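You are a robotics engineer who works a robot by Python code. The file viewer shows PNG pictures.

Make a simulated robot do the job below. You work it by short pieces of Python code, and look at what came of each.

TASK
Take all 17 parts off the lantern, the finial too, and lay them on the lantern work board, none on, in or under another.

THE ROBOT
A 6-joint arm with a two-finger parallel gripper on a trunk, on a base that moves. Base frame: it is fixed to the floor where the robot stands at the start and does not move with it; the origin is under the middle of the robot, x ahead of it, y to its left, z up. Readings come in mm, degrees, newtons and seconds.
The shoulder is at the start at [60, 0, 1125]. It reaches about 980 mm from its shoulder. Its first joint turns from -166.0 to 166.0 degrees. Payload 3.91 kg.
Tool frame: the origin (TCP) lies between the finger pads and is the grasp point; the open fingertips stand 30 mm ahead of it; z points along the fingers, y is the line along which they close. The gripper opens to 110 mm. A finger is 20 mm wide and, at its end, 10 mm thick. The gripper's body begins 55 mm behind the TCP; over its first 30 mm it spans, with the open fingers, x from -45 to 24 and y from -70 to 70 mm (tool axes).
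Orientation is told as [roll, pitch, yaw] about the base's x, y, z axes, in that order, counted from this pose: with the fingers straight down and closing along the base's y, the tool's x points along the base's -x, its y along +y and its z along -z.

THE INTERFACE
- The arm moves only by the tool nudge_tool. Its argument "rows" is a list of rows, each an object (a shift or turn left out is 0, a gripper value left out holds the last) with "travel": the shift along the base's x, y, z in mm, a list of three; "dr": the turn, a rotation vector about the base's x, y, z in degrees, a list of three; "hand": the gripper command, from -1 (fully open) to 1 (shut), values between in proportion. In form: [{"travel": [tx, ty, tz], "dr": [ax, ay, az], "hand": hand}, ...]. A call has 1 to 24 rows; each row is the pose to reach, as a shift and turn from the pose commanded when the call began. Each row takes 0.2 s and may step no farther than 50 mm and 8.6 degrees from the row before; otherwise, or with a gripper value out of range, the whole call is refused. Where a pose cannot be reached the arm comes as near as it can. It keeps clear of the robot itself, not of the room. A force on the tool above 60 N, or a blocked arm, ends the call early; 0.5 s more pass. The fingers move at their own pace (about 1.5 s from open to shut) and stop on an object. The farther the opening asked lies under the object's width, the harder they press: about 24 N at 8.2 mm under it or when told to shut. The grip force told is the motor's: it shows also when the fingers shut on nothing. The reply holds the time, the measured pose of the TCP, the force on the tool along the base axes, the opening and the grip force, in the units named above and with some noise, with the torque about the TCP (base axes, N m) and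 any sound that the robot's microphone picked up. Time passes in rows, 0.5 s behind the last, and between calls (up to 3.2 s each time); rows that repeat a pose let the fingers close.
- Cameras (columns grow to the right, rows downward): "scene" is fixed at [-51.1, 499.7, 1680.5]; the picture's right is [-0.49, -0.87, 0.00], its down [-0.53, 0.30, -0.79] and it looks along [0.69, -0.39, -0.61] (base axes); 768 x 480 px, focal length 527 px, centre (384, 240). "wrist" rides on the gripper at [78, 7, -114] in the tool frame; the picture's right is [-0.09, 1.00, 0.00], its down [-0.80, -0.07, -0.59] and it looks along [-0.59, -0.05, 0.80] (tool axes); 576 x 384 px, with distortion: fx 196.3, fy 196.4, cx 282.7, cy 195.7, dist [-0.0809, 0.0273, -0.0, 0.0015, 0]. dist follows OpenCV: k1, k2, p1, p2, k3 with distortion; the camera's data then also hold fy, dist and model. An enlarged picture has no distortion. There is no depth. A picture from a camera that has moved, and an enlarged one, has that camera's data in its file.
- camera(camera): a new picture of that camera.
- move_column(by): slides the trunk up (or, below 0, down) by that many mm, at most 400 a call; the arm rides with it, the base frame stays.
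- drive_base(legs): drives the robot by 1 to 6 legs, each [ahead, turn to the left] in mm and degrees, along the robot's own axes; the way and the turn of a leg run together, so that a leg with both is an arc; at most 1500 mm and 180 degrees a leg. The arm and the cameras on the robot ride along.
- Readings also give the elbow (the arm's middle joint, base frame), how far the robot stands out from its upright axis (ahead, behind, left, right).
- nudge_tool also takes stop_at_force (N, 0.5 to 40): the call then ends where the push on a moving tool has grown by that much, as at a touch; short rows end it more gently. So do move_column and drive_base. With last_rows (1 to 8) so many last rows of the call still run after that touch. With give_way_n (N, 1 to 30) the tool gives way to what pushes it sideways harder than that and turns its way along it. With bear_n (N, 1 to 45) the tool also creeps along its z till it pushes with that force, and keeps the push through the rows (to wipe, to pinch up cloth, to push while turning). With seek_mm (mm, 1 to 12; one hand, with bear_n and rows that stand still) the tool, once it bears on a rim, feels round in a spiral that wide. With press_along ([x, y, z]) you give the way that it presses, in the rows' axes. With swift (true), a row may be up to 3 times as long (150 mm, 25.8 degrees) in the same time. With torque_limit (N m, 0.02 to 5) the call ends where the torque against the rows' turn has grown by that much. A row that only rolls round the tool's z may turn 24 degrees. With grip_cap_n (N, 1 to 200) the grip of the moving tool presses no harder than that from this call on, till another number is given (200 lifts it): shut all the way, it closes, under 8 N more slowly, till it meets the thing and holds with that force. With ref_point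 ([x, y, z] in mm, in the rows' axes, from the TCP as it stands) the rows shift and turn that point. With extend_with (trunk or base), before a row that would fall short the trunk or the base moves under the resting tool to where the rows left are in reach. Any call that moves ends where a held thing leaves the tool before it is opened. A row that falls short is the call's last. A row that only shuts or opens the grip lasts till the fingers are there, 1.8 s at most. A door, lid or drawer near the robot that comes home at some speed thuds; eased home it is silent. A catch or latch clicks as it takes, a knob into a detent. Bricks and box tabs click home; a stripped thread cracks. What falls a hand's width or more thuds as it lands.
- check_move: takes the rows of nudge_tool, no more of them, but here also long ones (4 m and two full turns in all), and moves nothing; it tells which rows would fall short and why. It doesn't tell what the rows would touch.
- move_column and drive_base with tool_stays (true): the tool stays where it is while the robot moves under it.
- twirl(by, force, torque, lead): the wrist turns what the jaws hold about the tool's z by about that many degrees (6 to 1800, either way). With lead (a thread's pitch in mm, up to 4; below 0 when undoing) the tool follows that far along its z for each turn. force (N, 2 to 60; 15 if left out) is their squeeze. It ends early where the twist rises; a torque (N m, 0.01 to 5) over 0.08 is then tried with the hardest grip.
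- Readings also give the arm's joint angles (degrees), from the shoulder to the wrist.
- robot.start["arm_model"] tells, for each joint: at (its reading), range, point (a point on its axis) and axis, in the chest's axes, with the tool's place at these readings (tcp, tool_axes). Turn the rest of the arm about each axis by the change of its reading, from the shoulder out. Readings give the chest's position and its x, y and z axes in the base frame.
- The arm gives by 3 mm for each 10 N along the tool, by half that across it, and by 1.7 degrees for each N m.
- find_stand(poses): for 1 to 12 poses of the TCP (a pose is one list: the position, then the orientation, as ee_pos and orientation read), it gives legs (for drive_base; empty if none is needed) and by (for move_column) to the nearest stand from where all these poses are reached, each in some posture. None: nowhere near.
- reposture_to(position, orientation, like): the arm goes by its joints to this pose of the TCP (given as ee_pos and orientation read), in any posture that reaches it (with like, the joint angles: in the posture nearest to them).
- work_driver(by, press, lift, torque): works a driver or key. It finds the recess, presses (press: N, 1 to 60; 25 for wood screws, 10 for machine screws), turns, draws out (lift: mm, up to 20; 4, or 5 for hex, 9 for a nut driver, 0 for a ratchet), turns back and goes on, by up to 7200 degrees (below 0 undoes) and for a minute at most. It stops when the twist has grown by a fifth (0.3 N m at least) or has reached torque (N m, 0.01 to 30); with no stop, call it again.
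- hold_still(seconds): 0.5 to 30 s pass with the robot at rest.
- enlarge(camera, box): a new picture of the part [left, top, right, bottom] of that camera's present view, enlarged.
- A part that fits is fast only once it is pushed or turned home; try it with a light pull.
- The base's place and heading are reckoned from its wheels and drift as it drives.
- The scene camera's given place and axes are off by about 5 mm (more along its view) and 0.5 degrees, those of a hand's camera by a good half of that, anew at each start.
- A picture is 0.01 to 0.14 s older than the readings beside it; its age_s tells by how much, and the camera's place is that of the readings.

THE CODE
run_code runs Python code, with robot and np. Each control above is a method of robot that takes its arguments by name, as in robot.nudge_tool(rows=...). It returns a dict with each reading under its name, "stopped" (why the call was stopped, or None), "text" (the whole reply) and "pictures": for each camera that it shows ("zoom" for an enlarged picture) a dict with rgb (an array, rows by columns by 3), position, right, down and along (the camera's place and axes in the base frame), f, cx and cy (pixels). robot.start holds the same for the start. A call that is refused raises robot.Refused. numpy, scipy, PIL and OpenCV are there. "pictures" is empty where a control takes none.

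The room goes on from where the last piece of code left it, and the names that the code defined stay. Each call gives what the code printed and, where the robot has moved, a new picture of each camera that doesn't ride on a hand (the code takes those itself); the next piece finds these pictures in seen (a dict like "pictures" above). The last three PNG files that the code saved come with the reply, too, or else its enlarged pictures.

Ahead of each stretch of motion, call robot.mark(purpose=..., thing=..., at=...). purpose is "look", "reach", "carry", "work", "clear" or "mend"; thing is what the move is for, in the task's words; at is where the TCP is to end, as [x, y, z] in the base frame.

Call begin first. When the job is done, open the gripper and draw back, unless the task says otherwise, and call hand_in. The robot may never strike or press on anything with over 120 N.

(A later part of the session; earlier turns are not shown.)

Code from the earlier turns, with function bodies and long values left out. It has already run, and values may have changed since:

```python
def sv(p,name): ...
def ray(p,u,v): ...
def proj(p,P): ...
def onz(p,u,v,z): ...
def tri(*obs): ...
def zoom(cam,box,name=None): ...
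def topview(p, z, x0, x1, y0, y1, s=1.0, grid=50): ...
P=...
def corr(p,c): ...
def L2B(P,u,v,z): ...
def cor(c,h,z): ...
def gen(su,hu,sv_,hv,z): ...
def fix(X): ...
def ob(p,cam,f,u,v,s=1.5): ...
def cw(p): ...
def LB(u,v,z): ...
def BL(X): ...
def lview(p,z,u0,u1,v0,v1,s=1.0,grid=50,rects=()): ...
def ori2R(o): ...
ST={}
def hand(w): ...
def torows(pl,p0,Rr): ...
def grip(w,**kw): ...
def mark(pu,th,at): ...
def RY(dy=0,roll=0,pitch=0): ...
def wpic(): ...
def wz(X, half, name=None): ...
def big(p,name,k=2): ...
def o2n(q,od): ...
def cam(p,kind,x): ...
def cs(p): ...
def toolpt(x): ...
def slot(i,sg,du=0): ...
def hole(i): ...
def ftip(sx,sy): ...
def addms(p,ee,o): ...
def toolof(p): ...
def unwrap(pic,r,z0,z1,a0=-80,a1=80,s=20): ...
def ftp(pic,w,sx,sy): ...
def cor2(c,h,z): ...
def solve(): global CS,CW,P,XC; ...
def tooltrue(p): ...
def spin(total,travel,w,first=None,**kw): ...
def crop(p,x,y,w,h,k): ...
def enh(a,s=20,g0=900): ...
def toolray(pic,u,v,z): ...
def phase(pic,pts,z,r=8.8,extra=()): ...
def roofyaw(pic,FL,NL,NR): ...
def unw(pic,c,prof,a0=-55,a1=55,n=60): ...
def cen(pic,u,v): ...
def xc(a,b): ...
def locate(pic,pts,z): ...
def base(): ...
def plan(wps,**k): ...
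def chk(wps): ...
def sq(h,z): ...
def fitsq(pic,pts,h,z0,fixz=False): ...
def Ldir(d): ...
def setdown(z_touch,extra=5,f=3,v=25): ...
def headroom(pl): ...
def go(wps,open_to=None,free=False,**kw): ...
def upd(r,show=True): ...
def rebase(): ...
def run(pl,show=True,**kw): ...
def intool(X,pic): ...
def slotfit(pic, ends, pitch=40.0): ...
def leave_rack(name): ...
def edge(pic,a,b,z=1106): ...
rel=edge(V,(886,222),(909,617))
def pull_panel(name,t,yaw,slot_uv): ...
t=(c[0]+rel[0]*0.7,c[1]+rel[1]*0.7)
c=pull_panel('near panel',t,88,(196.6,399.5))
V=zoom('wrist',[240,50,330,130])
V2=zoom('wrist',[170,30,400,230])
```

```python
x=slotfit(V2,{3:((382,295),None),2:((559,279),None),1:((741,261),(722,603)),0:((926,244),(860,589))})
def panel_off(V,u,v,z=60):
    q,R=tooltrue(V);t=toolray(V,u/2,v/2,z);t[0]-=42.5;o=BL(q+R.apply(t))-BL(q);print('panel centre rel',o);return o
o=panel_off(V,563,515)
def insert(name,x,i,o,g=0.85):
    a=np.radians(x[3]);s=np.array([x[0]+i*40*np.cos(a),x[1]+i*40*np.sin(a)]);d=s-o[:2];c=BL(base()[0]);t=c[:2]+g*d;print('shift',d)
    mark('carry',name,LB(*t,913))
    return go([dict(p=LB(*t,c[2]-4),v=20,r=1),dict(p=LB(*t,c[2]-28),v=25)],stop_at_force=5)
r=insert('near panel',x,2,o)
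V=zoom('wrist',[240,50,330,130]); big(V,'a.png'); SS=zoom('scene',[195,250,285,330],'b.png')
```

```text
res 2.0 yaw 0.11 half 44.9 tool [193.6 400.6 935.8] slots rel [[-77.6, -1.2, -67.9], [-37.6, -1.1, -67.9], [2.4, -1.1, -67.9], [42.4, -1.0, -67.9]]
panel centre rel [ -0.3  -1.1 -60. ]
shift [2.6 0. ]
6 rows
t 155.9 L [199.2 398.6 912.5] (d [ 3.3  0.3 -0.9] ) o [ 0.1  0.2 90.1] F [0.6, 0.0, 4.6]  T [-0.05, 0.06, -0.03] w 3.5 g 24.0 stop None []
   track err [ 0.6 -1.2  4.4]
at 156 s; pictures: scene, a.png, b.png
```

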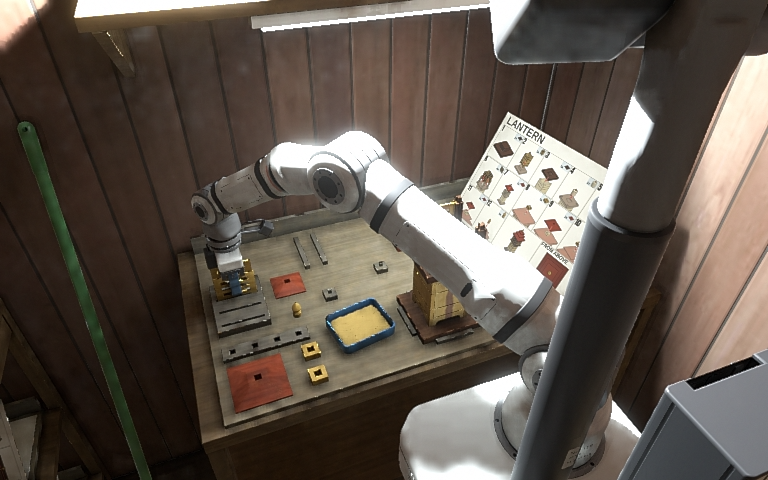

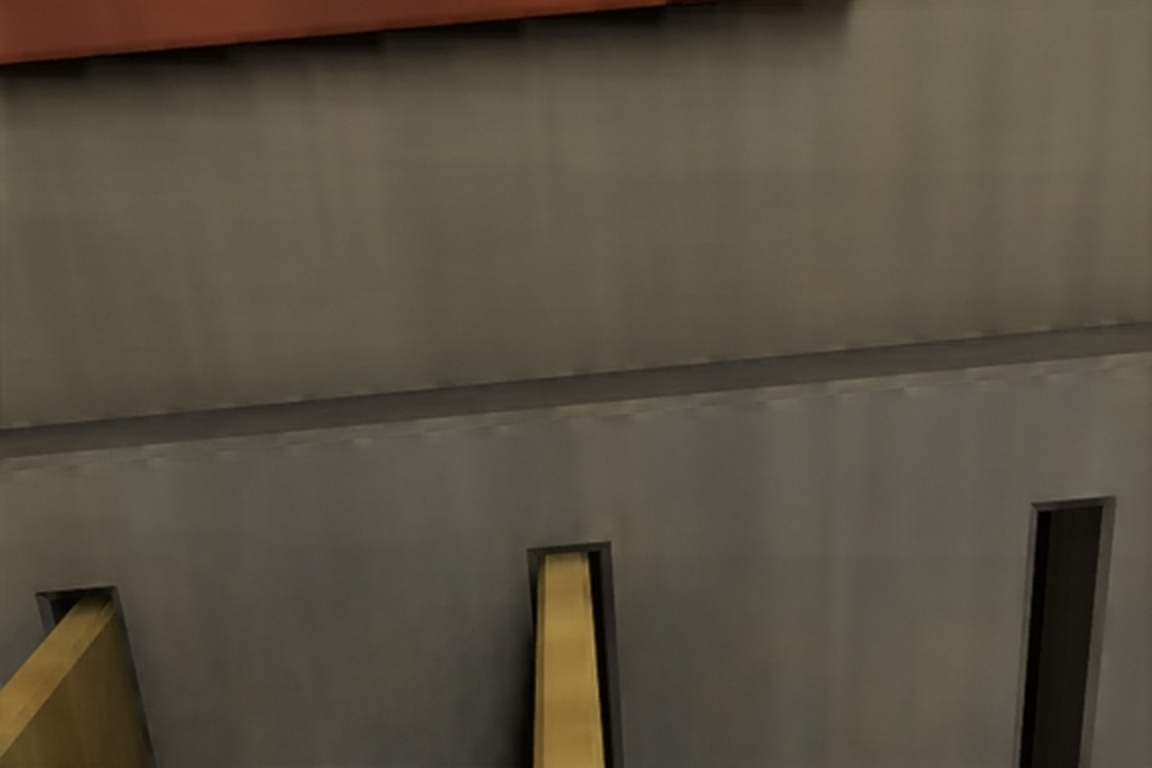

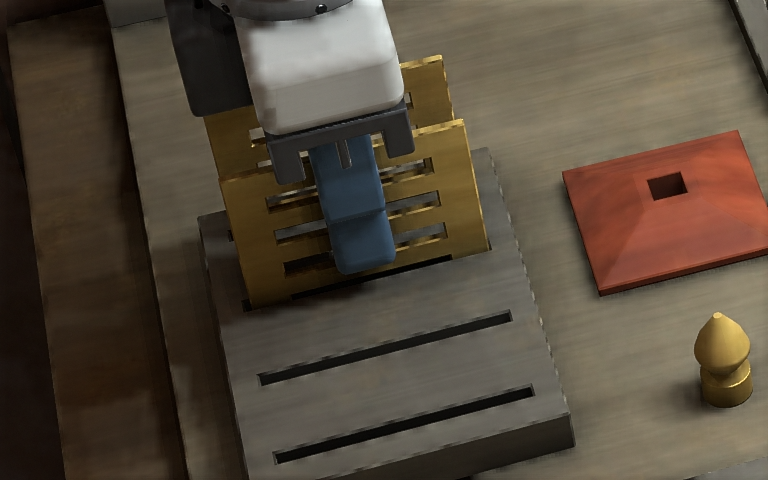

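```python
ST['c']=(ST['c'][0]-[0,0,0.9],ST['c'][1])
c=leave_rack('near panel')
mark('reach','far panel',LB(46.6,-0.8,1088))
go([dict(p=LB(c[0]-30,c[1]-30,1070),r=50),dict(p=LB(70,170,1165),r=70),dict(p=LB(46.6,-0.8,1166),R=RY(87.3),w=20,r=12),dict(p=LB(46.6,-0.8,1152),v=80)])
V=wz(sq(62,1117)+sq(62,1030),4); big(V,'a.png')
```

```text
5 rows
t 158.0 L [199.2 398.8 979.6] (d [ 1.6 -1.1  1.4] ) o [ 0.1  0.1 90.1] F [0.5, -0.8, -0.6]  T [0.02, -0.01, 0.0] w 16.8 g 0.1 stop None []
   track err [ 0.4 -0.8  1.6]
14 rows
t 161.5 L [  45.5   -1.1 1153. ] (d [ 3.2  0.3 -0.4] ) o [ 0.1  0.1 87.7] F [0.4, 0.3, 0.2]  T [-0.01, 0.02, 0.0] w 19.6 g 0.0 stop None []
   track err [-1.1 -0.3  1. ]
at 162 s; pictures: scene, a.png
```

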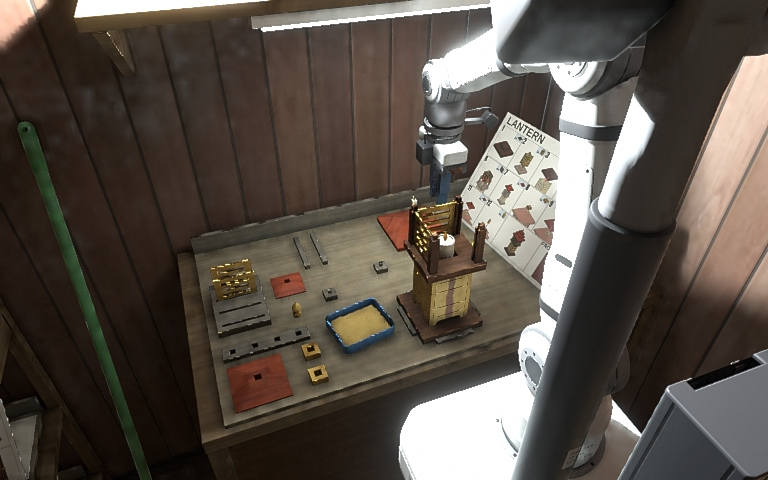

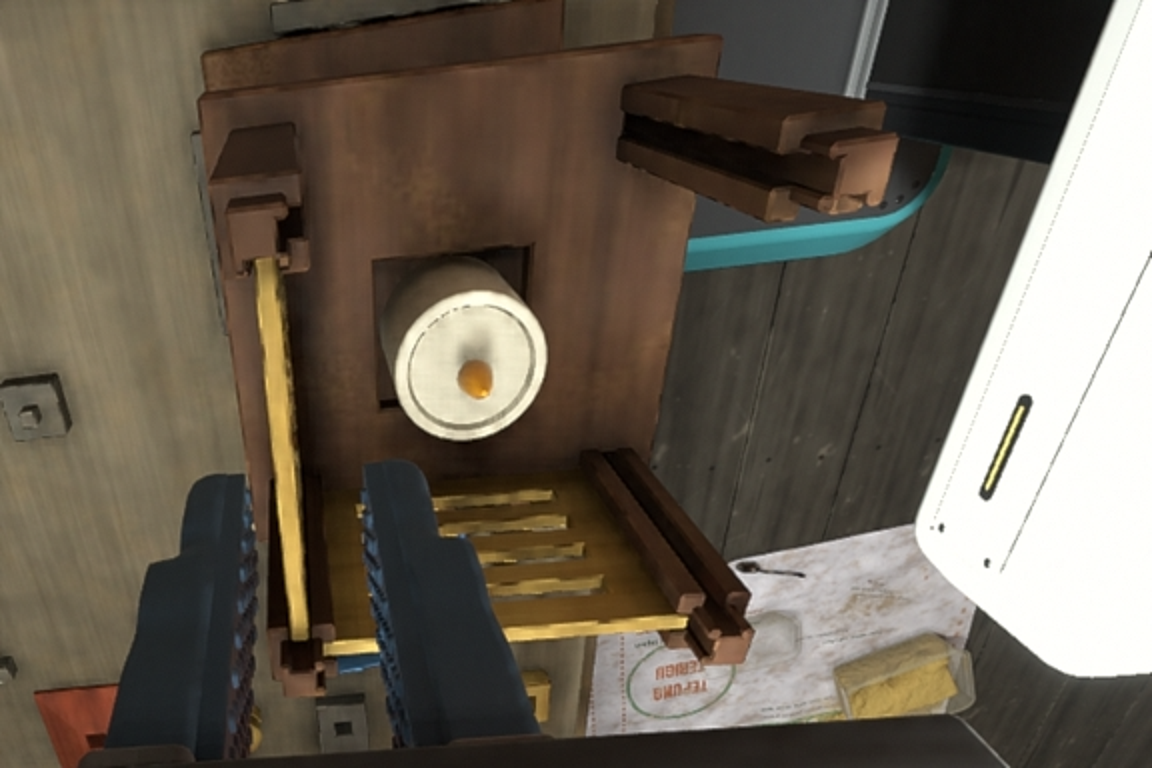

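```python
rel=edge(V,(266,258),(300,641));edge(V,(323,650),(686,621))
c=BL(base()[0]); t=(c[0]+rel[0]*0.5,c[1]+rel[1]*0.5)
c=pull_panel('far panel',t,87.5,(158,399.3))
r=go([dict(p=LB(c[0],c[1],1190),v=75,r=5),dict(p=LB(25,150,1189),r=50),dict(p=LB(90,330,1075),R=RY(90),r=70),dict(p=LB(158,399.3,1005),r=25),dict(p=LB(158,399.3,936),v=90)],free=True)
V=zoom('wrist',[240,50,330,130]); big(V,'a.png'); SS=zoom('scene',[195,250,285,330],'b.png');V2=zoom('wrist',[170,30,400,230]); big(V2,'c.png')
```

```text
mid [  47.9   -1.4 1106. ] len 83.9 dir 87.5 rel [  4.   -0.  -47.2] cmd [  46.4   -0.9 1152.2]
mid [   2.9   45.  1106. ] len 83.7 dir 178.4 rel [-41.   46.4 -47.2] cmd [  46.4   -0.9 1152.2]
4 rows
t 162.8 L [  49.4   -1.  1087.6] (d [ 2.7  0.5 -0.3] ) o [ 0.3  0.2 87.8] F [-0.2, -0.9, 0.0]  T [0.0, -0.01, 0.0] w 14.8 g 0.0 stop None []
   track err [ 1.  -0.1 -0.4]
t 163.5 L [  49.3   -1.4 1087.8] (d [ 3.1  1.1 -0.1] ) o [-0.1  0.3 87.7] F [-0.8, -0.3, 0.4] [-0.23, 0.05, 0.28] T [-0.06, 0.0, 0.02] w 3.7 g 23.8 stop None []
23 rows
t 168.6 L [156.9 400.  937.6] (d [ 3.7 -0.4  0.6] ) o [ 0.2 -0.1 90. ] F [0.0, 0.2, -0.3]  T [0.03, 0.01, 0.01] w 3.7 g 24.4 stop None []
   track err [-1.1  0.7  1.6]
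at 169 s; pictures: scene, a.png, b.png, c.png
```

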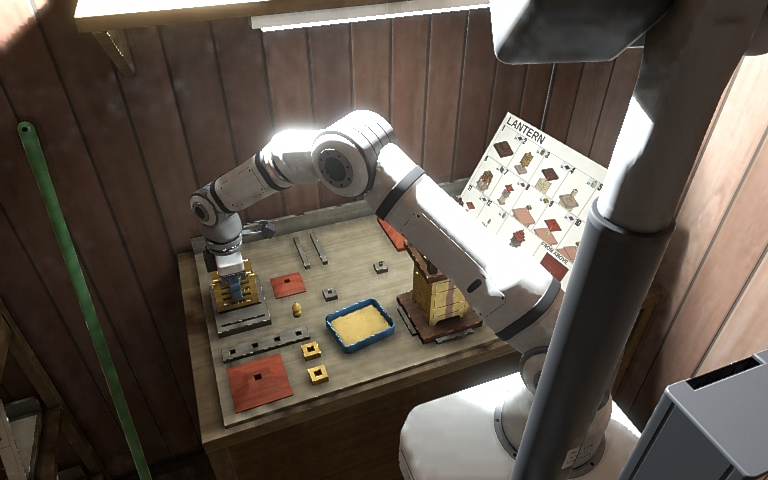

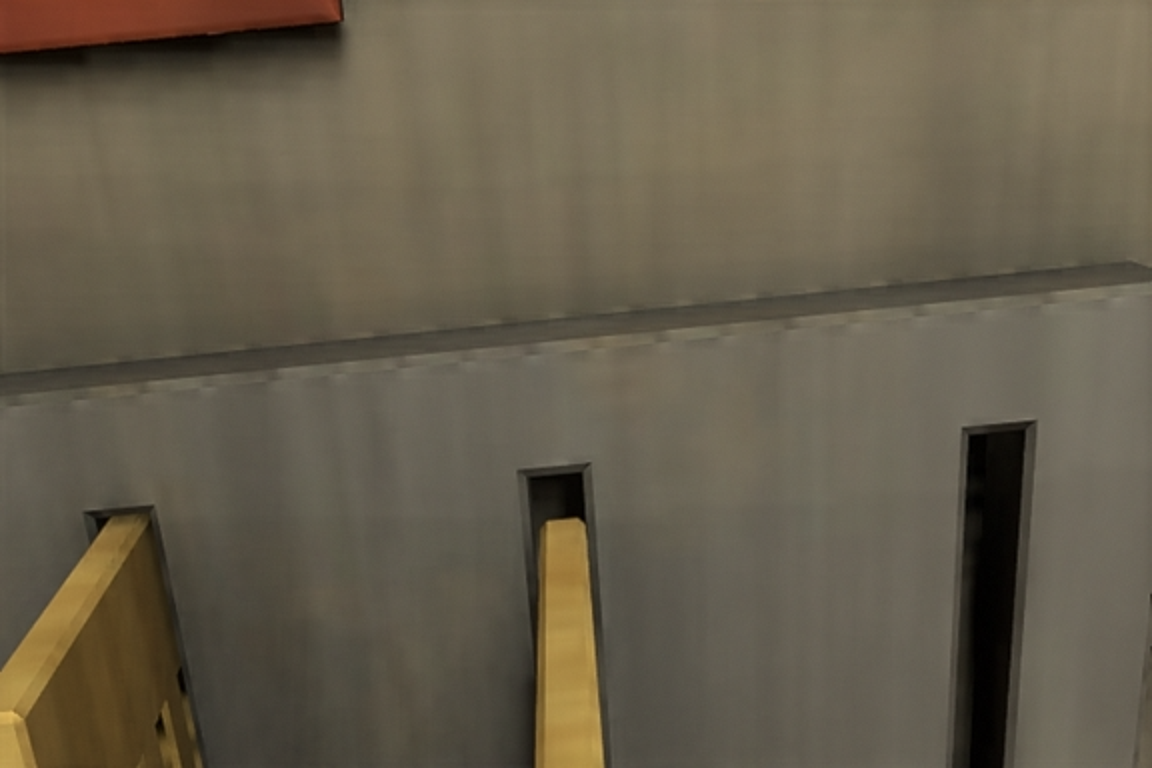

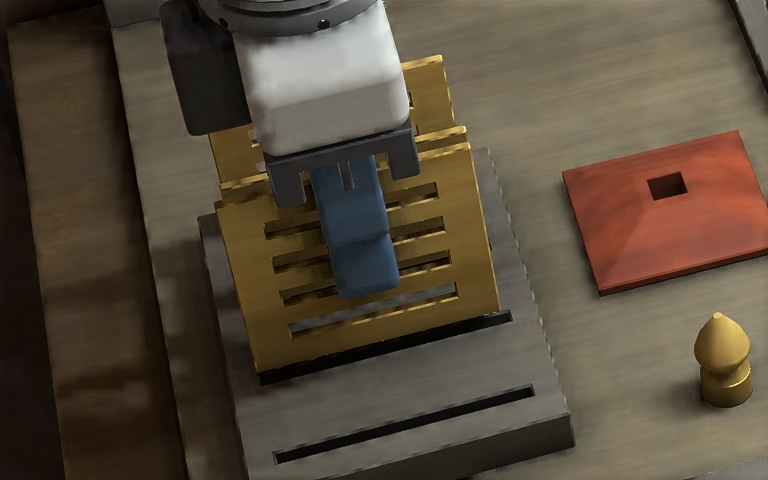

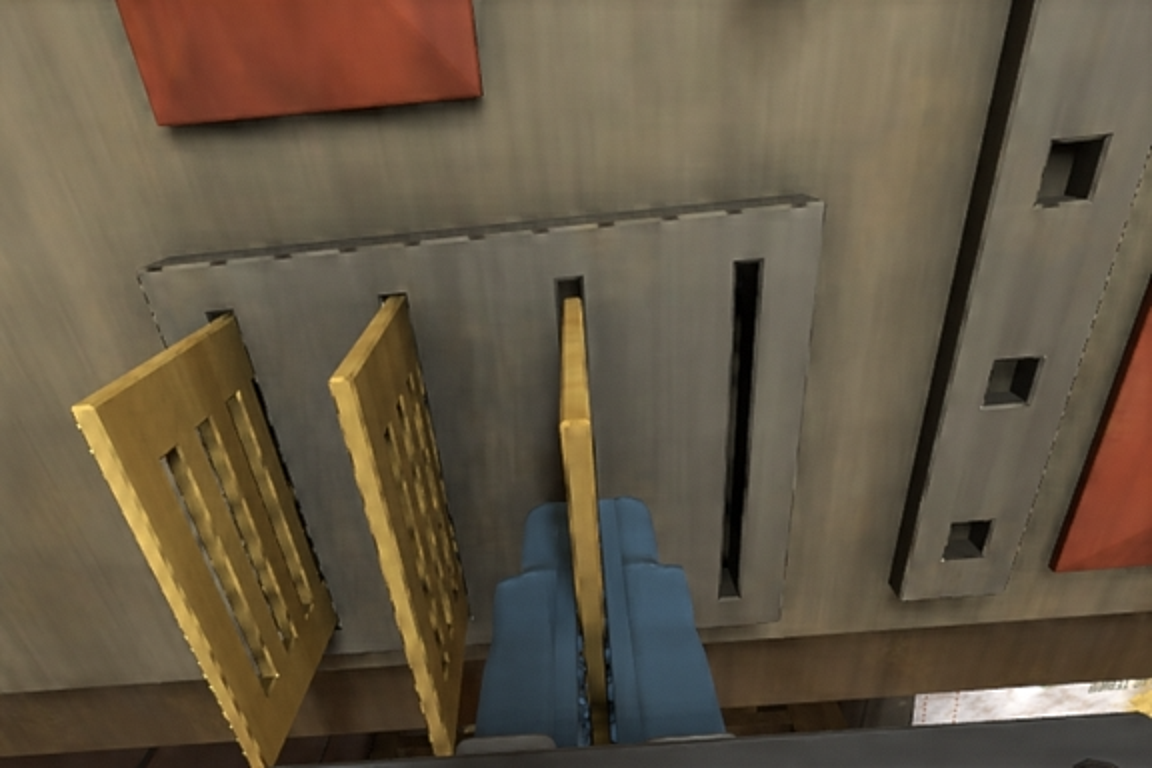

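```python
x=slotfit(V2,{3:((219,311),None),2:((393,295),None),1:((569,277),None),0:((749,260),(728,598))})
o=panel_off(V,563,519)
def insert(name,x,i,o,g=0.85):
    a=np.radians(x[3]);s=np.array([x[0]+i*40*np.cos(a),x[1]+i*40*np.sin(a)]);d=s-o[:2];c=BL(base()[0]);t=c[:2]+g*d;print('shift',d)
    mark('carry',name,LB(*t,913));dz=x[2]+60-14.5
    r=go([dict(p=LB(*t,c[2]-4),v=20,r=1),dict(p=LB(*t,c[2]+dz-2.5),v=25)],stop_at_force=4)
    return r
r=insert('far panel',x,1,o)
SS=zoom('scene',[195,250,285,330],'b.png')
assert ST['p'][2]<916
c=leave_rack('far panel')
mark('reach','left panel',LB(2.9,45,1088))
go([dict(p=LB(c[0]-25,c[1]-25,1060),r=50),dict(p=LB(40,200,1166),R=RY(25),r=70),dict(p=LB(2.9,45.2,1167),R=RY(-1.6),w=20,r=12),dict(p=LB(2.9,45.2,1152),v=80)])
V=wz(sq(62,1117)+sq(62,1030),4); big(V,'a.png')
```

```text
res 1.0 yaw -0.09 half 44.8 tool [155.  400.  937.3] slots rel [[-39.7, -0.7, -69.1], [0.3, -0.8, -69.1], [40.3, -0.9, -69.1], [80.3, -0.9, -69.1]]
panel centre rel [ -0.3  -0.6 -60. ]
shift [ 0.5 -0.2]
6 rows
t 170.5 L [157.7 398.6 914.1] (d [ 3.5 -0.5 -0.1] ) o [ 0.1 -0.1 90. ] F [0.2, 0.0, 0.7]  T [-0.03, 0.0, 0.0] w 3.7 g 24.5 stop stopped in row 6: the force on the tool changed by as much as was asked; the commanded pose now lies on the row's line, as far along as the tool got []
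5 rows
t 172.4 L [157.7 397.5 977.5] (d [ 1.6 -0.3  0.6] ) o [ 0.2 -0.1 90. ] F [0.6, -0.1, -0.3]  T [-0.04, 0.01, -0.01] w 17.4 g 0.0 stop None []
   track err [-0.5 -1.8 -0.5]
17 rows
t 176.7 L [   2.9   45.6 1150.9] (d [ 0.5 -2.4 -0.9] ) o [-0.2  0.1 -1.4] F [-0.2, -0.3, -0.4]  T [0.0, -0.02, 0.03] w 19.5 g 0.1 stop None []
   track err [ 0.   0.4 -1.1]
at 177 s; pictures: scene, b.png, a.png
```

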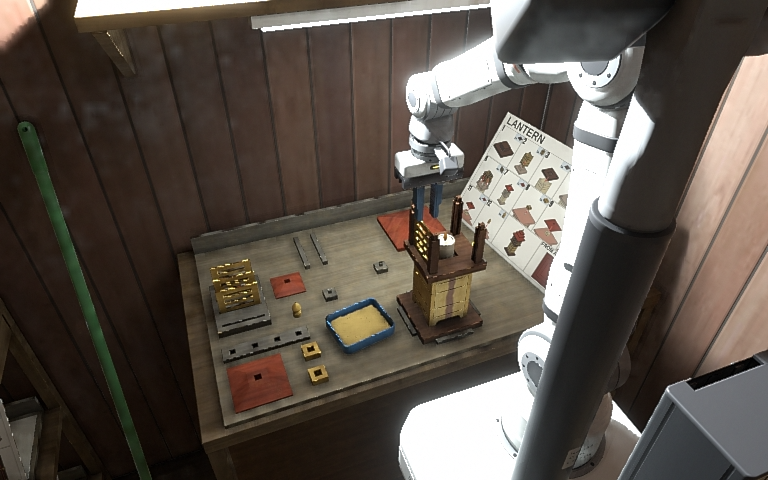

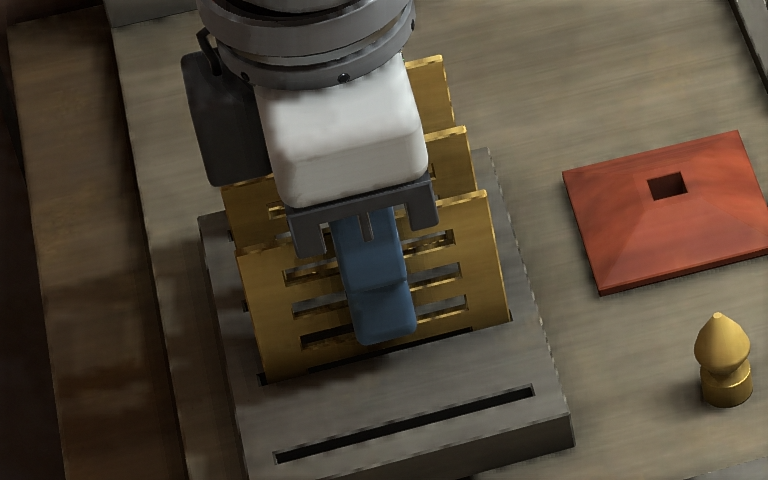

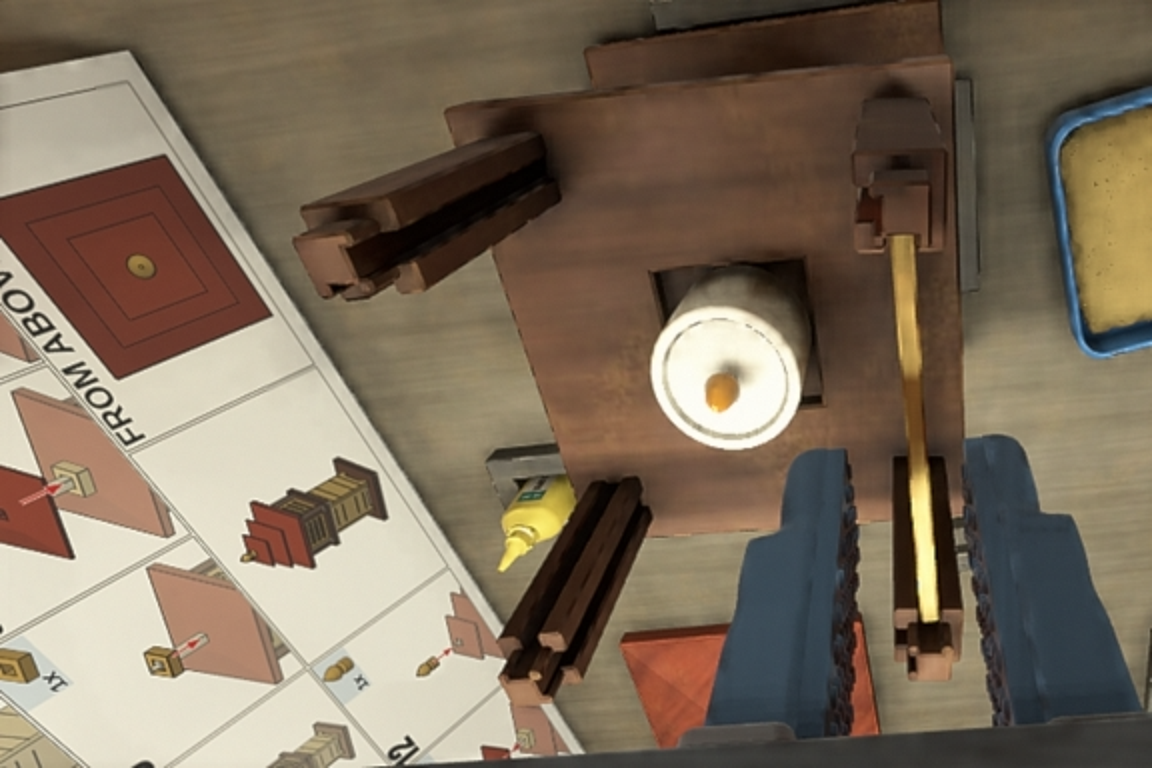

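```python
VP=V
rel=edge(V,(902,236),(929,621))
c=BL(base()[0]); t=(c[0]+rel[0]*0.7+0.5,c[1]+rel[1]*0.7)
c=pull_panel('left panel',t,-1.8,(118.5,399.2))
r=go([dict(p=LB(c[0],c[1],1196),v=80,r=8),dict(p=LB(5,190,1190),R=RY(25),r=60),dict(p=LB(70,345,1070),R=RY(80),r=60),dict(p=LB(118.5,399.2,1005),R=RY(90),r=25),dict(p=LB(118.5,399.2,936),v=90)])
V=zoom('wrist',[240,50,330,130]); big(V,'a.png'); SS=zoom('scene',[195,260,285,340],'b.png');V2=zoom('wrist',[150,30,380,230]); big(V2,'c.png')
```

```text
mid [   3.1   48.8 1106. ] len 83.0 dir -1.3 rel [  0.6   2.  -45.4] cmd [   2.9   45.3 1151.8]
4 rows
t 177.9 L [   3.7   46.9 1089.3] (d [2.1 0.2 0.1] ) o [-0.2  0.2 -1.3] F [1.2, 0.9, 0.1]  T [0.03, -0.03, 0.0] w 15.7 g 0.1 stop None []
   track err [-0.1  0.2  1.3]
t 178.7 L [   3.6   46.9 1089.3] (d [2.1 0.2 0.1] ) o [-0.2  0.2 -1.3] F [-0.2, 0.5, 0.0] [0.15, 0.17, 0.18] T [0.02, 0.0, 0.01] w 3.8 g 24.4 stop None []
25 rows
t 184.7 L [118.1 400.1 935.5] (d [ 4.2 -0.6  0.6] ) o [-0.2  0.4 90.1] F [1.4, -0.4, 0.1]  T [0.02, -0.01, -0.04] w 3.8 g 23.8 stop None []
   track err [-0.4  0.9 -0.5]
at 185 s; pictures: scene, a.png, b.png, c.png
```

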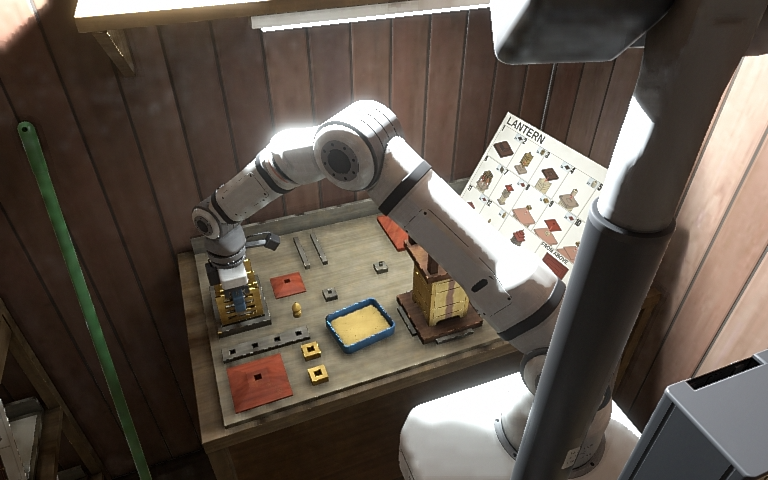

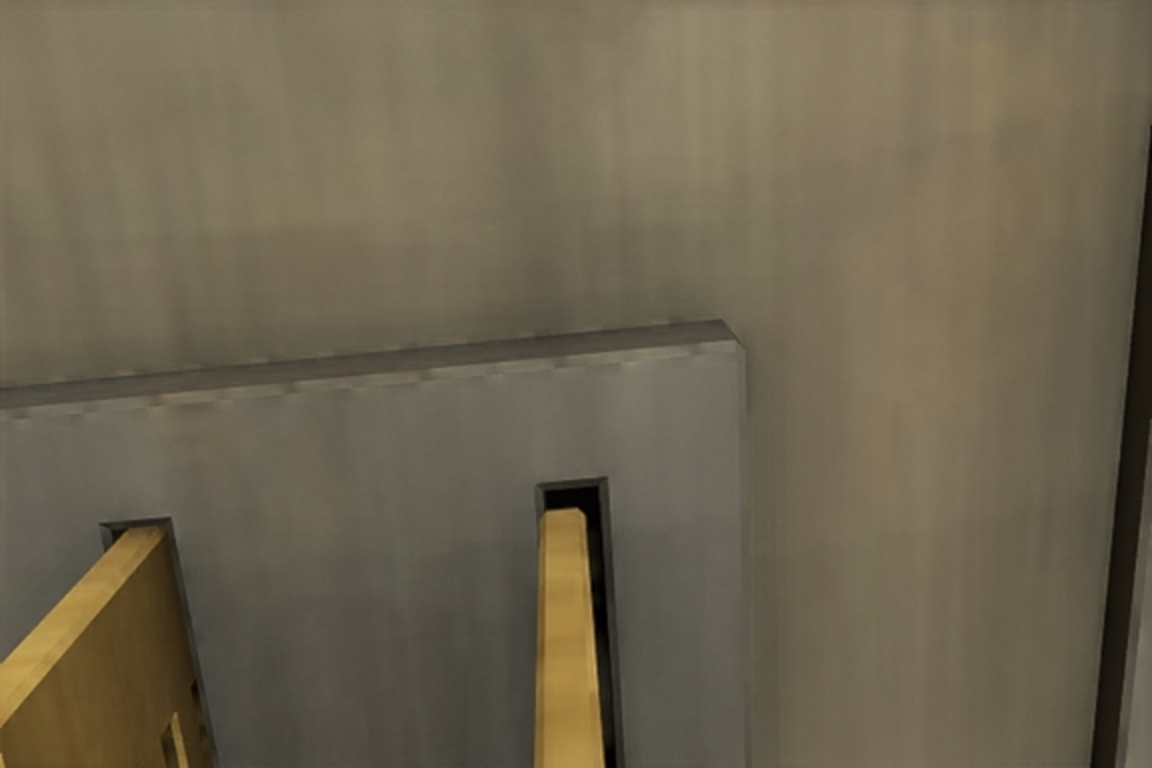

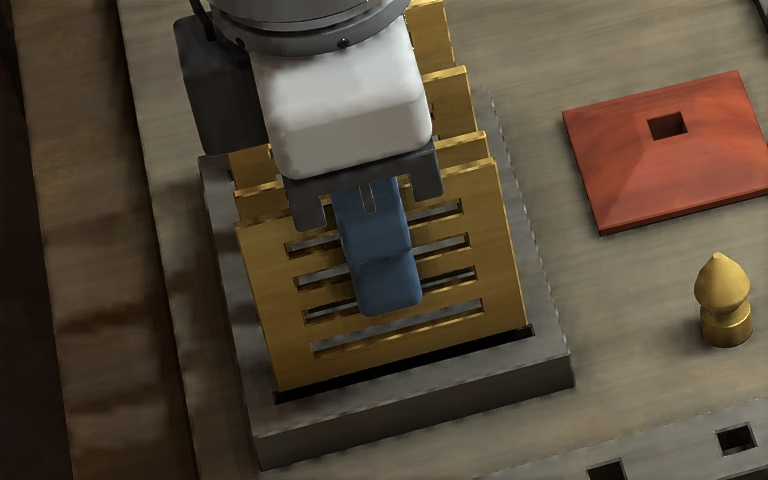

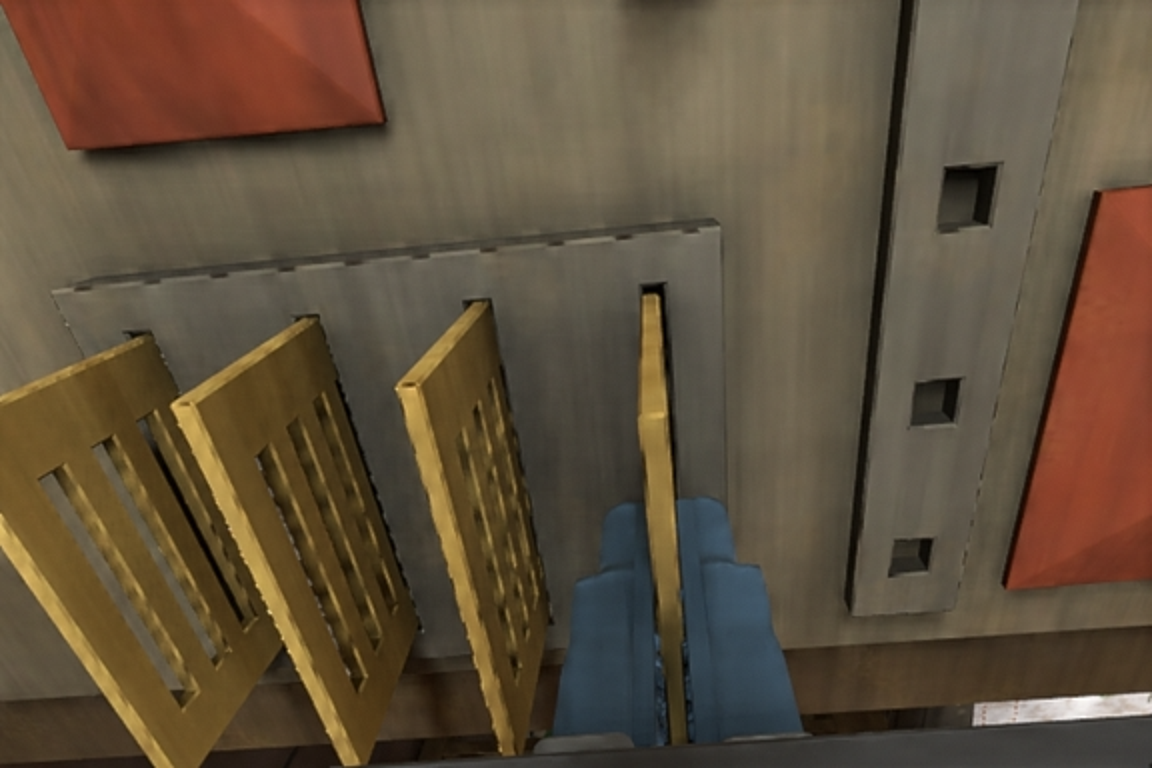

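```python
x=slotfit(V2,{3:((137,332),None),2:((305,316),None),1:((478,299),None),0:((653,283),None)})
o=panel_off(V,563,509)
r=insert('left panel',x,0,o)
SS=zoom('scene',[195,260,285,340],'b.png'); print(ST['r']['joint angles'])
PC=zoom('scene',[395,185,500,285]); big(PC,'a.png')
```

```text
res 1.0 yaw 0.15 half 45.0 tool [116.  400.1 935.2] slots rel [[-0.9, -0.3, -67.1], [39.1, -0.1, -67.1], [79.1, -0.0, -67.1], [119.1, 0.1, -67.1]]
panel centre rel [  0.1  -1.9 -60. ]
shift [-1.   1.6]
6 rows
t 186.6 L [117.5 399.7 915.1] (d [ 3.9 -0.1  1.1] ) o [-0.1  0.3 90.1] F [0.3, -0.6, 1.2]  T [0.06, 0.03, -0.03] w 3.8 g 24.4 stop stopped in row 6: the force on the tool changed by as much as was asked; the commanded pose now lies on the row's line, as far along as the tool got []
[-40.1, 50.9, 0.0, 82.6, -0.4, 46.6, -50.8]
at 187 s; pictures: scene, b.png, a.png
```

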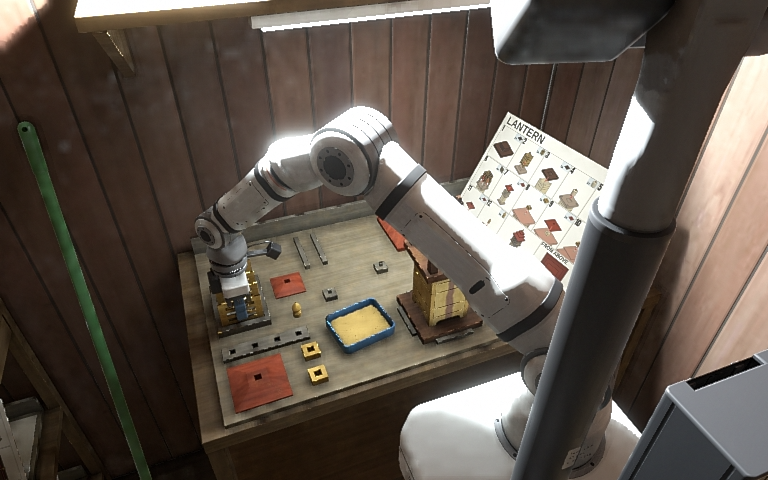

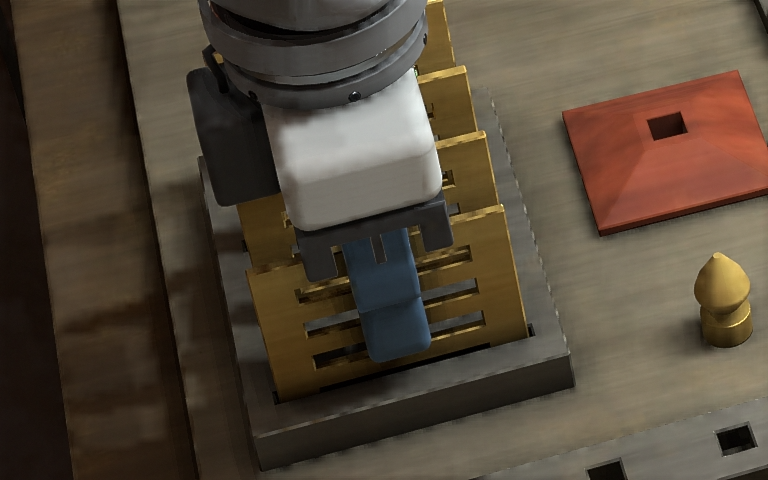

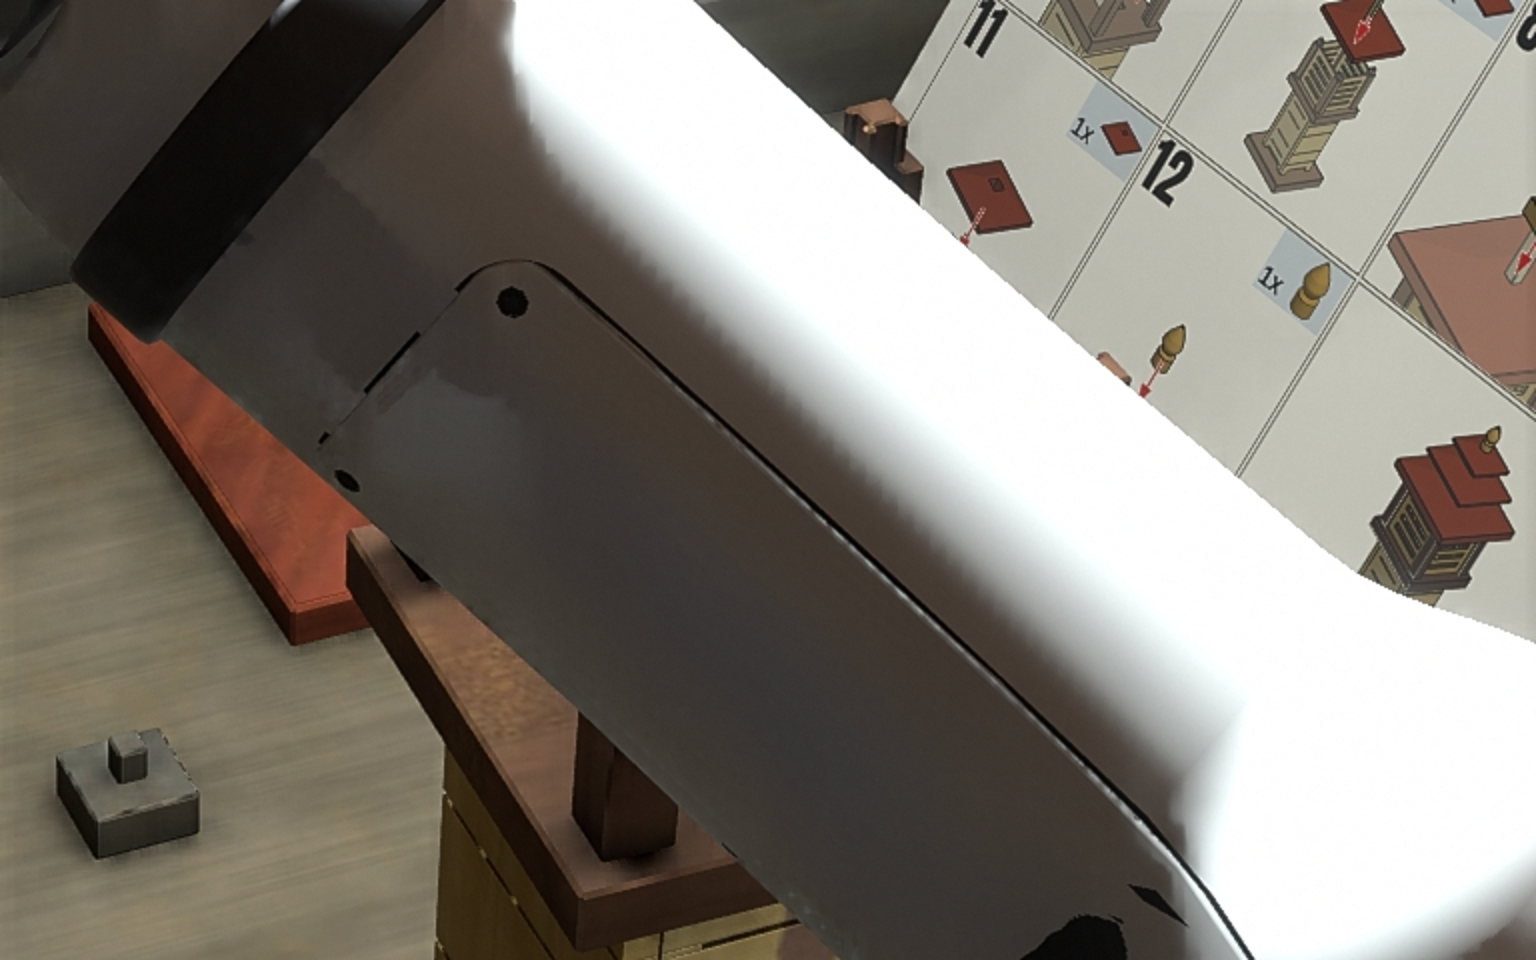

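```python
SH=np.array([222.5,53.3,1124.3])
def links(p,R):
    w=p-205*R.apply([0,0,1.]);d=w-SH;D=np.linalg.norm(d);h=np.r_[d[:2],0]/np.linalg.norm(d[:2])
    a=np.arccos(np.clip((402**2+D*D-372**2)/(2*402*D),-1,1))+np.arctan2(d[2],np.linalg.norm(d[:2]))
    return SH+402*(np.cos(a)*h+np.sin(a)*np.array([0,0,1])),w,D
def segd(X,a,b):
    t=np.clip((X-a)@(b-a)/((b-a)@(b-a)),0,1);return np.linalg.norm(X-(a+t[:,None]*(b-a)),axis=1)
def clear(p,R,pts):
    e,w,D=links(p,R);X=np.array(pts);return round(min(segd(X,SH,e).min()-58,segd(X,e,w).min()-50)),round(D)
print(links(ST['p'],ST['R'])[0],ST['r']['elbow'])
TK,TP=50,40
def RT(th,dy=90): return RY(dy,roll=th)
print(RT(50).apply([0,0,1.])@Ldir([0,1,0]),RT(50).apply([1.,0,0]))
posts=[LB(su*47,sv_*54,1116) for su in(-1,1) for sv_ in (-1,1)]
for u in (228,263,298,333):
    R=RT(-TP);p=LB(u,90,862)-30*R.apply([0,0,1.]);print(u,clear(p,R,posts),clear(p,R,posts[3:]),clear(p,R,posts[1:2]))
print('candle',clear(LB(135,135,903),RY(90),posts))
for nm,uv in {'NR':[(302,210),(383,197),(397,226),(412,293)],'FR':[(500,643),(514,651),(548,642),(572,684)]}.items(): print(nm,locate(VP,uv,1106))
```

```text
[ 506.7  227.6 1348.9] [506.5, 229.2, 1348.2]
0.7660444431189766 [-0.1 -0.6 -0.8]
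228 (99, 647) (100, 647) (99, 647)
263 (79, 679) (92, 679) (79, 679)
298 (54, 712) (78, 712) (54, 712)
333 (22, 745) (54, 745) (22, 745)
candle (46, 520)
NR [array([ -53.3,  -49.8, 1106. ]), array([ -53.7,  -35.4, 1106. ]), array([ -49.2,  -35.1, 1106. ]), array([ -38.3,  -37.5, 1106. ])]
FR [array([  40.3,  -52.2, 1106. ]), array([  43. ,  -49.9, 1106. ]), array([  41.2,  -41. , 1106. ]), array([  54.5,  -39.7, 1106. ])]
at 187 s; pictures: none, as the robot has not moved
```

```python
c=leave_rack('left panel')
mark('reach','candle',LB(0.5,0.8,1072))
go([dict(p=LB(c[0]-20,c[1]-25,1060),r=50),dict(p=LB(30,170,1167),w=45,r=70),dict(p=LB(0.5,0.8,1168),R=RY(88.5),w=54,r=18),dict(p=LB(0.5,0.8,1112),v=130)])
V=wz(sq(62,1117)+sq(62,1030),4); big(V,'a.png'); PC=zoom('scene',[395,185,500,285]); big(PC,'b.png')
```

```text
5 rows
t 188.3 L [118.  401.2 977.7] (d [ 1.2 -0.1  1.4] ) o [-0.   0.3 90.1] F [1.0, 0.0, -0.3]  T [0.01, 0.03, 0.0] w 17.8 g 0.0 stop None []
   track err [ 0.4  0.4 -0.3]
15 rows
t 191.9 L [   1.4   -1.8 1111.3] (d [ 3.4 -1.9  1. ] ) o [ 0.2 -0.  88.5] F [-0.1, -0.1, -0.1]  T [0.01, 0.02, -0.02] w 53.6 g 0.0 stop None []
   track err [ 0.9 -2.6 -0.7]
at 192 s; pictures: scene, a.png, b.png
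```

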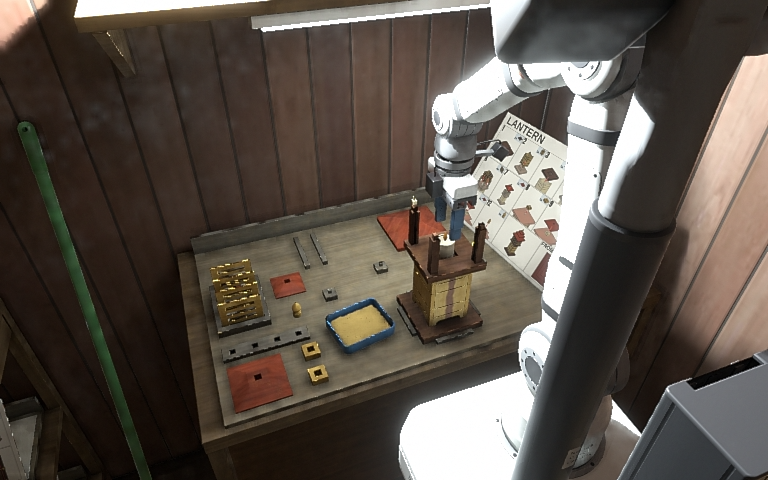

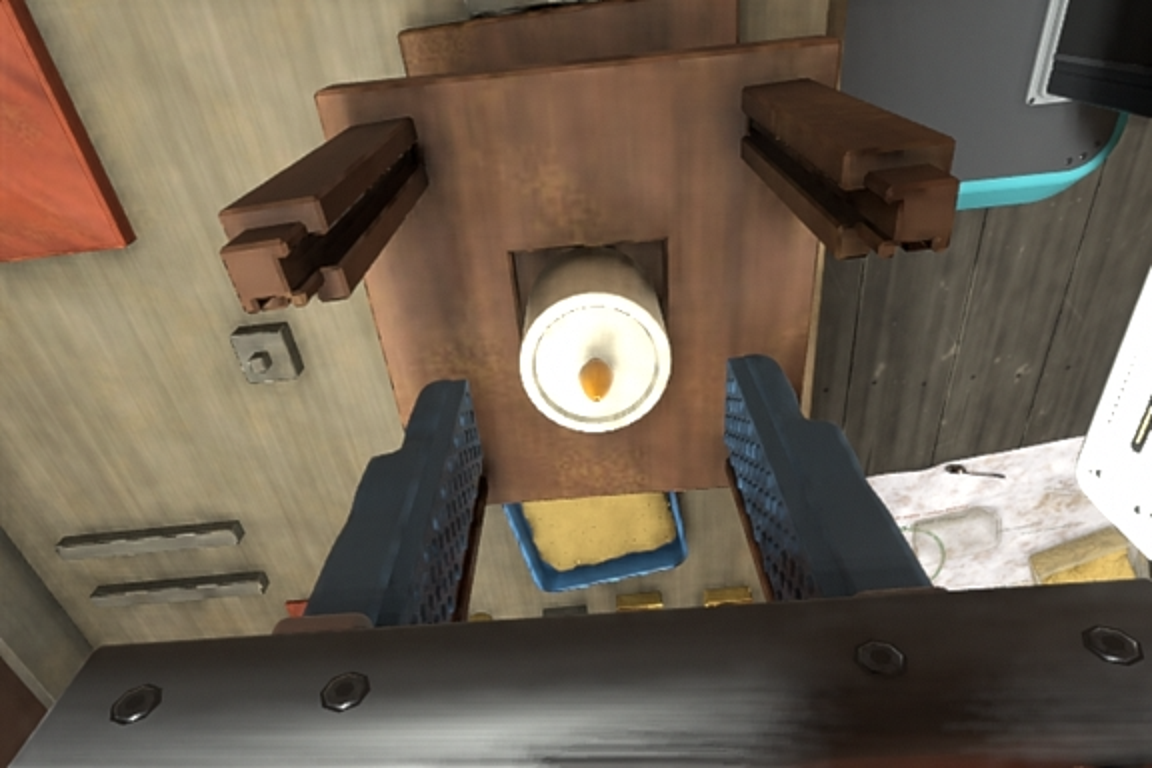

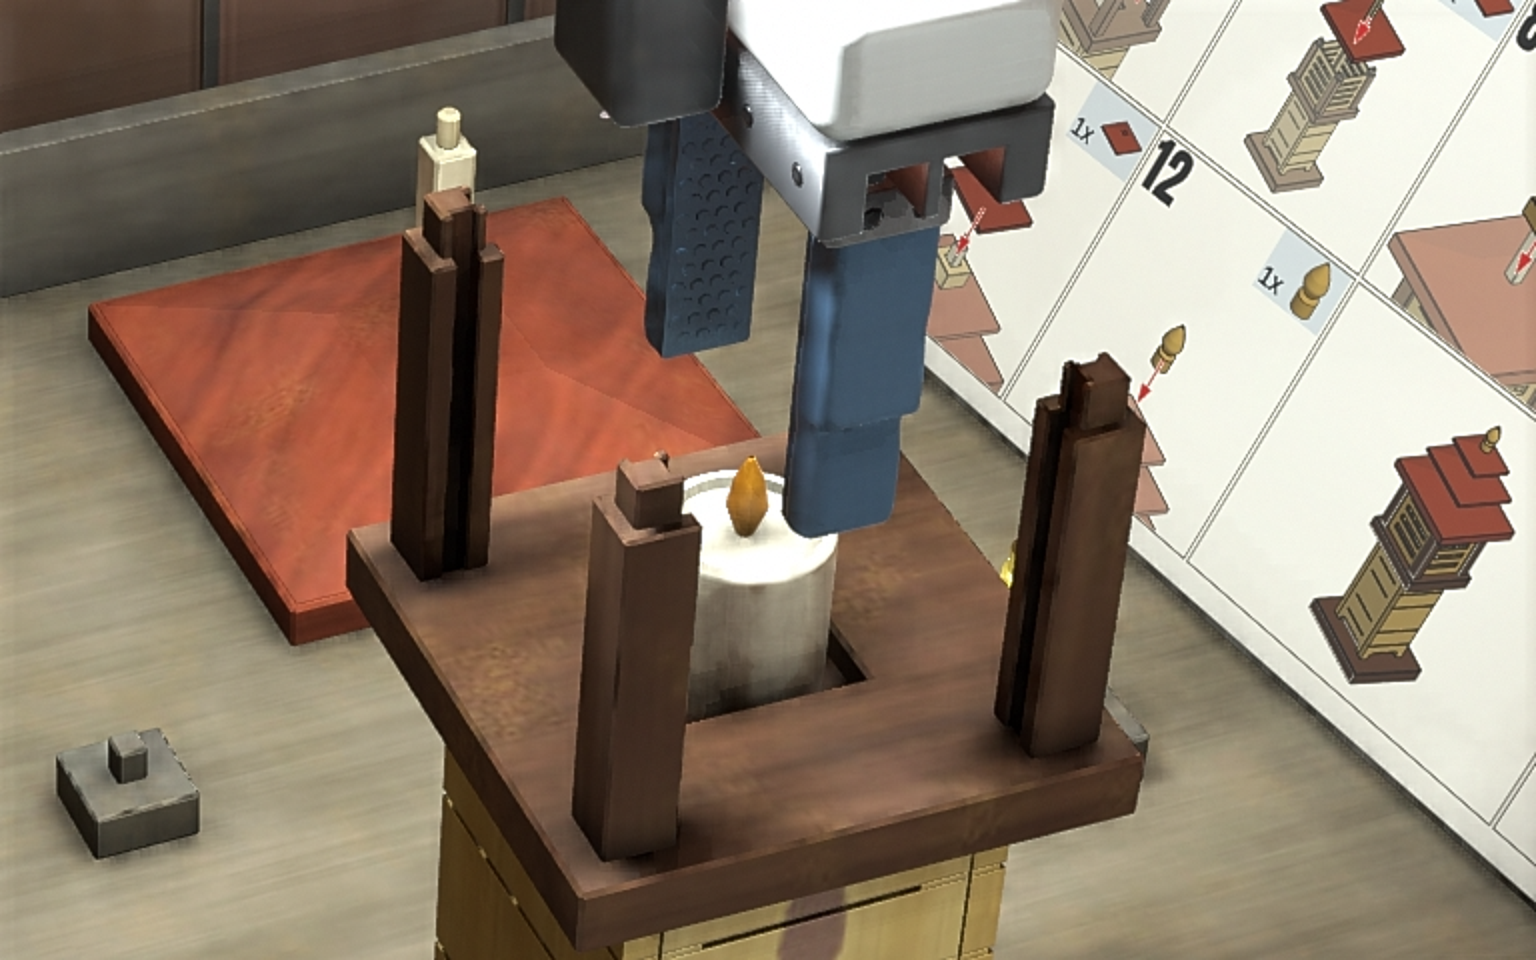

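```python
VK=V
X,e=tri((cs(PC),752/2,457/2),(cw(V),598/2,399/2));print('flame',BL(X),e)
pts=np.array(locate(V,[(520,365),(671,358),(594,292),(598,432)],1060));print(pts,pts.mean(0),BL(tooltrue(V)[0]),BL(base()[0]))
for nm,a,b in [('NR sh outer',(1143,421),(954,137)),('NR base',(1098,741),(806,78)),('NR sh in',(1044,406),(838,257)),('FL none',(0,0),(0,0))][:3]:
    X,e=tri((cs(PC),a[0]/2,a[1]/2),(cw(V),b[0]/2,b[1]/2));print(nm,BL(X),e)
print('right posts sh',locate(V,[(954,137),(846,152),(838,257),(219,213),(323,195),(350,296)],1106))
print('right posts base',locate(V,[(806,78),(744,87),(742,141),(350,126),(411,117),(428,180)],1025.5))
fitsq(V,{'FR':(315,94),'NR':(842,39)},P['pl'],1025.5)
print('recess',locate(V,[(509,252),(668,237)],1025.5),'floor',locate(V,[(514,262)],1019))
for z in (1106,):print('scene sh',[BL(onz(cs(PC),u/2,v/2,z)) for u,v in [(624,541),(700,524),(595,500),(433,270),(503,254),(403,233),(1072,437),(1143,421)]])
print('scene base',[BL(onz(cs(PC),u/2,v/2,1026.5)) for u,v in [(603,860),(677,843),(573,817),(420,580),(487,564),(391,540),(1029,757),(1098,741),(581,895),(1142,755),(348,532)]])
```

```text
flame [   0.    -0.1 1074.6] [0.5, 0.5]
[[  17.9   -4.  1060. ]
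 [ -18.4   -1.7 1060. ]
 [  -1.7  -19.8 1060. ]
 [   1.    16.8 1060. ]] [  -0.3   -2.2 1060. ] [  -0.5   -1.1 1110.8] [   0.7    0.3 1111.9]
NR sh outer [ -54.4  -52.7 1107.3] [0.6, 0.6]
NR base [ -54.8  -52.6 1027.9] [0.1, 0.1]
NR sh in [ -41.   -37.9 1105.8] [0.4, 0.4]
right posts sh [array([ -55.3,  -52.9, 1106. ]), array([ -40.3,  -52.7, 1106. ]), array([ -40.7,  -37.7, 1106. ]), array([  52.2,  -54.8, 1106. ]), array([  36. ,  -55.5, 1106. ]), array([  36.6,  -40.3, 1106. ])]
right posts base [array([ -55.4,  -52.2, 1025.5]), array([ -41. ,  -52. , 1025.5]), array([ -40.8,  -40.6, 1025.5]), array([  53.2,  -54.5, 1025.5]), array([  38.1,  -54.7, 1025.5]), array([  37.4,  -40.5, 1025.5])]
centre [  -0.3    0.3 1026.3] yaw -1.4 res 0.0 tool [  -0.5   -1.1 1110.8] rel [  0.1   1.4 -84.4]
recess [array([  20.3,  -20.7, 1025.5]), array([ -22. ,  -19.8, 1025.5])] floor [array([  20.2,  -15.9, 1019. ])]
scene sh [array([ -49.9,   54.8, 1106. ]), array([ -50.4,   39.5, 1106. ]), array([ -36.7,   54.4, 1106. ]), array([  42.3,   52.1, 1106. ]), array([  42.2,   36.9, 1106. ]), array([  56.2,   52.4, 1106. ]), array([ -52.2,  -38.1, 1106. ]), array([ -52.7,  -53.2, 1106. ])]
scene base [array([ -49.3,   53.8, 1026.5]), array([ -50.1,   38.2, 1026.5]), array([ -35.8,   53.8, 1026.5]), array([  43.3,   51.5, 1026.5]), array([  43.1,   36.3, 1026.5]), array([  57.8,   51.7, 1026.5]), array([ -52.7,  -38.4, 1026.5]), array([ -53.4,  -53.7, 1026.5]), array([ -56.9,   62.1, 1026.5]), array([ -60.4,  -59.7, 1026.5]), array([  63.7,   59. , 1026.5])]
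at 192 s; pictures: none, as the robot has not moved
```

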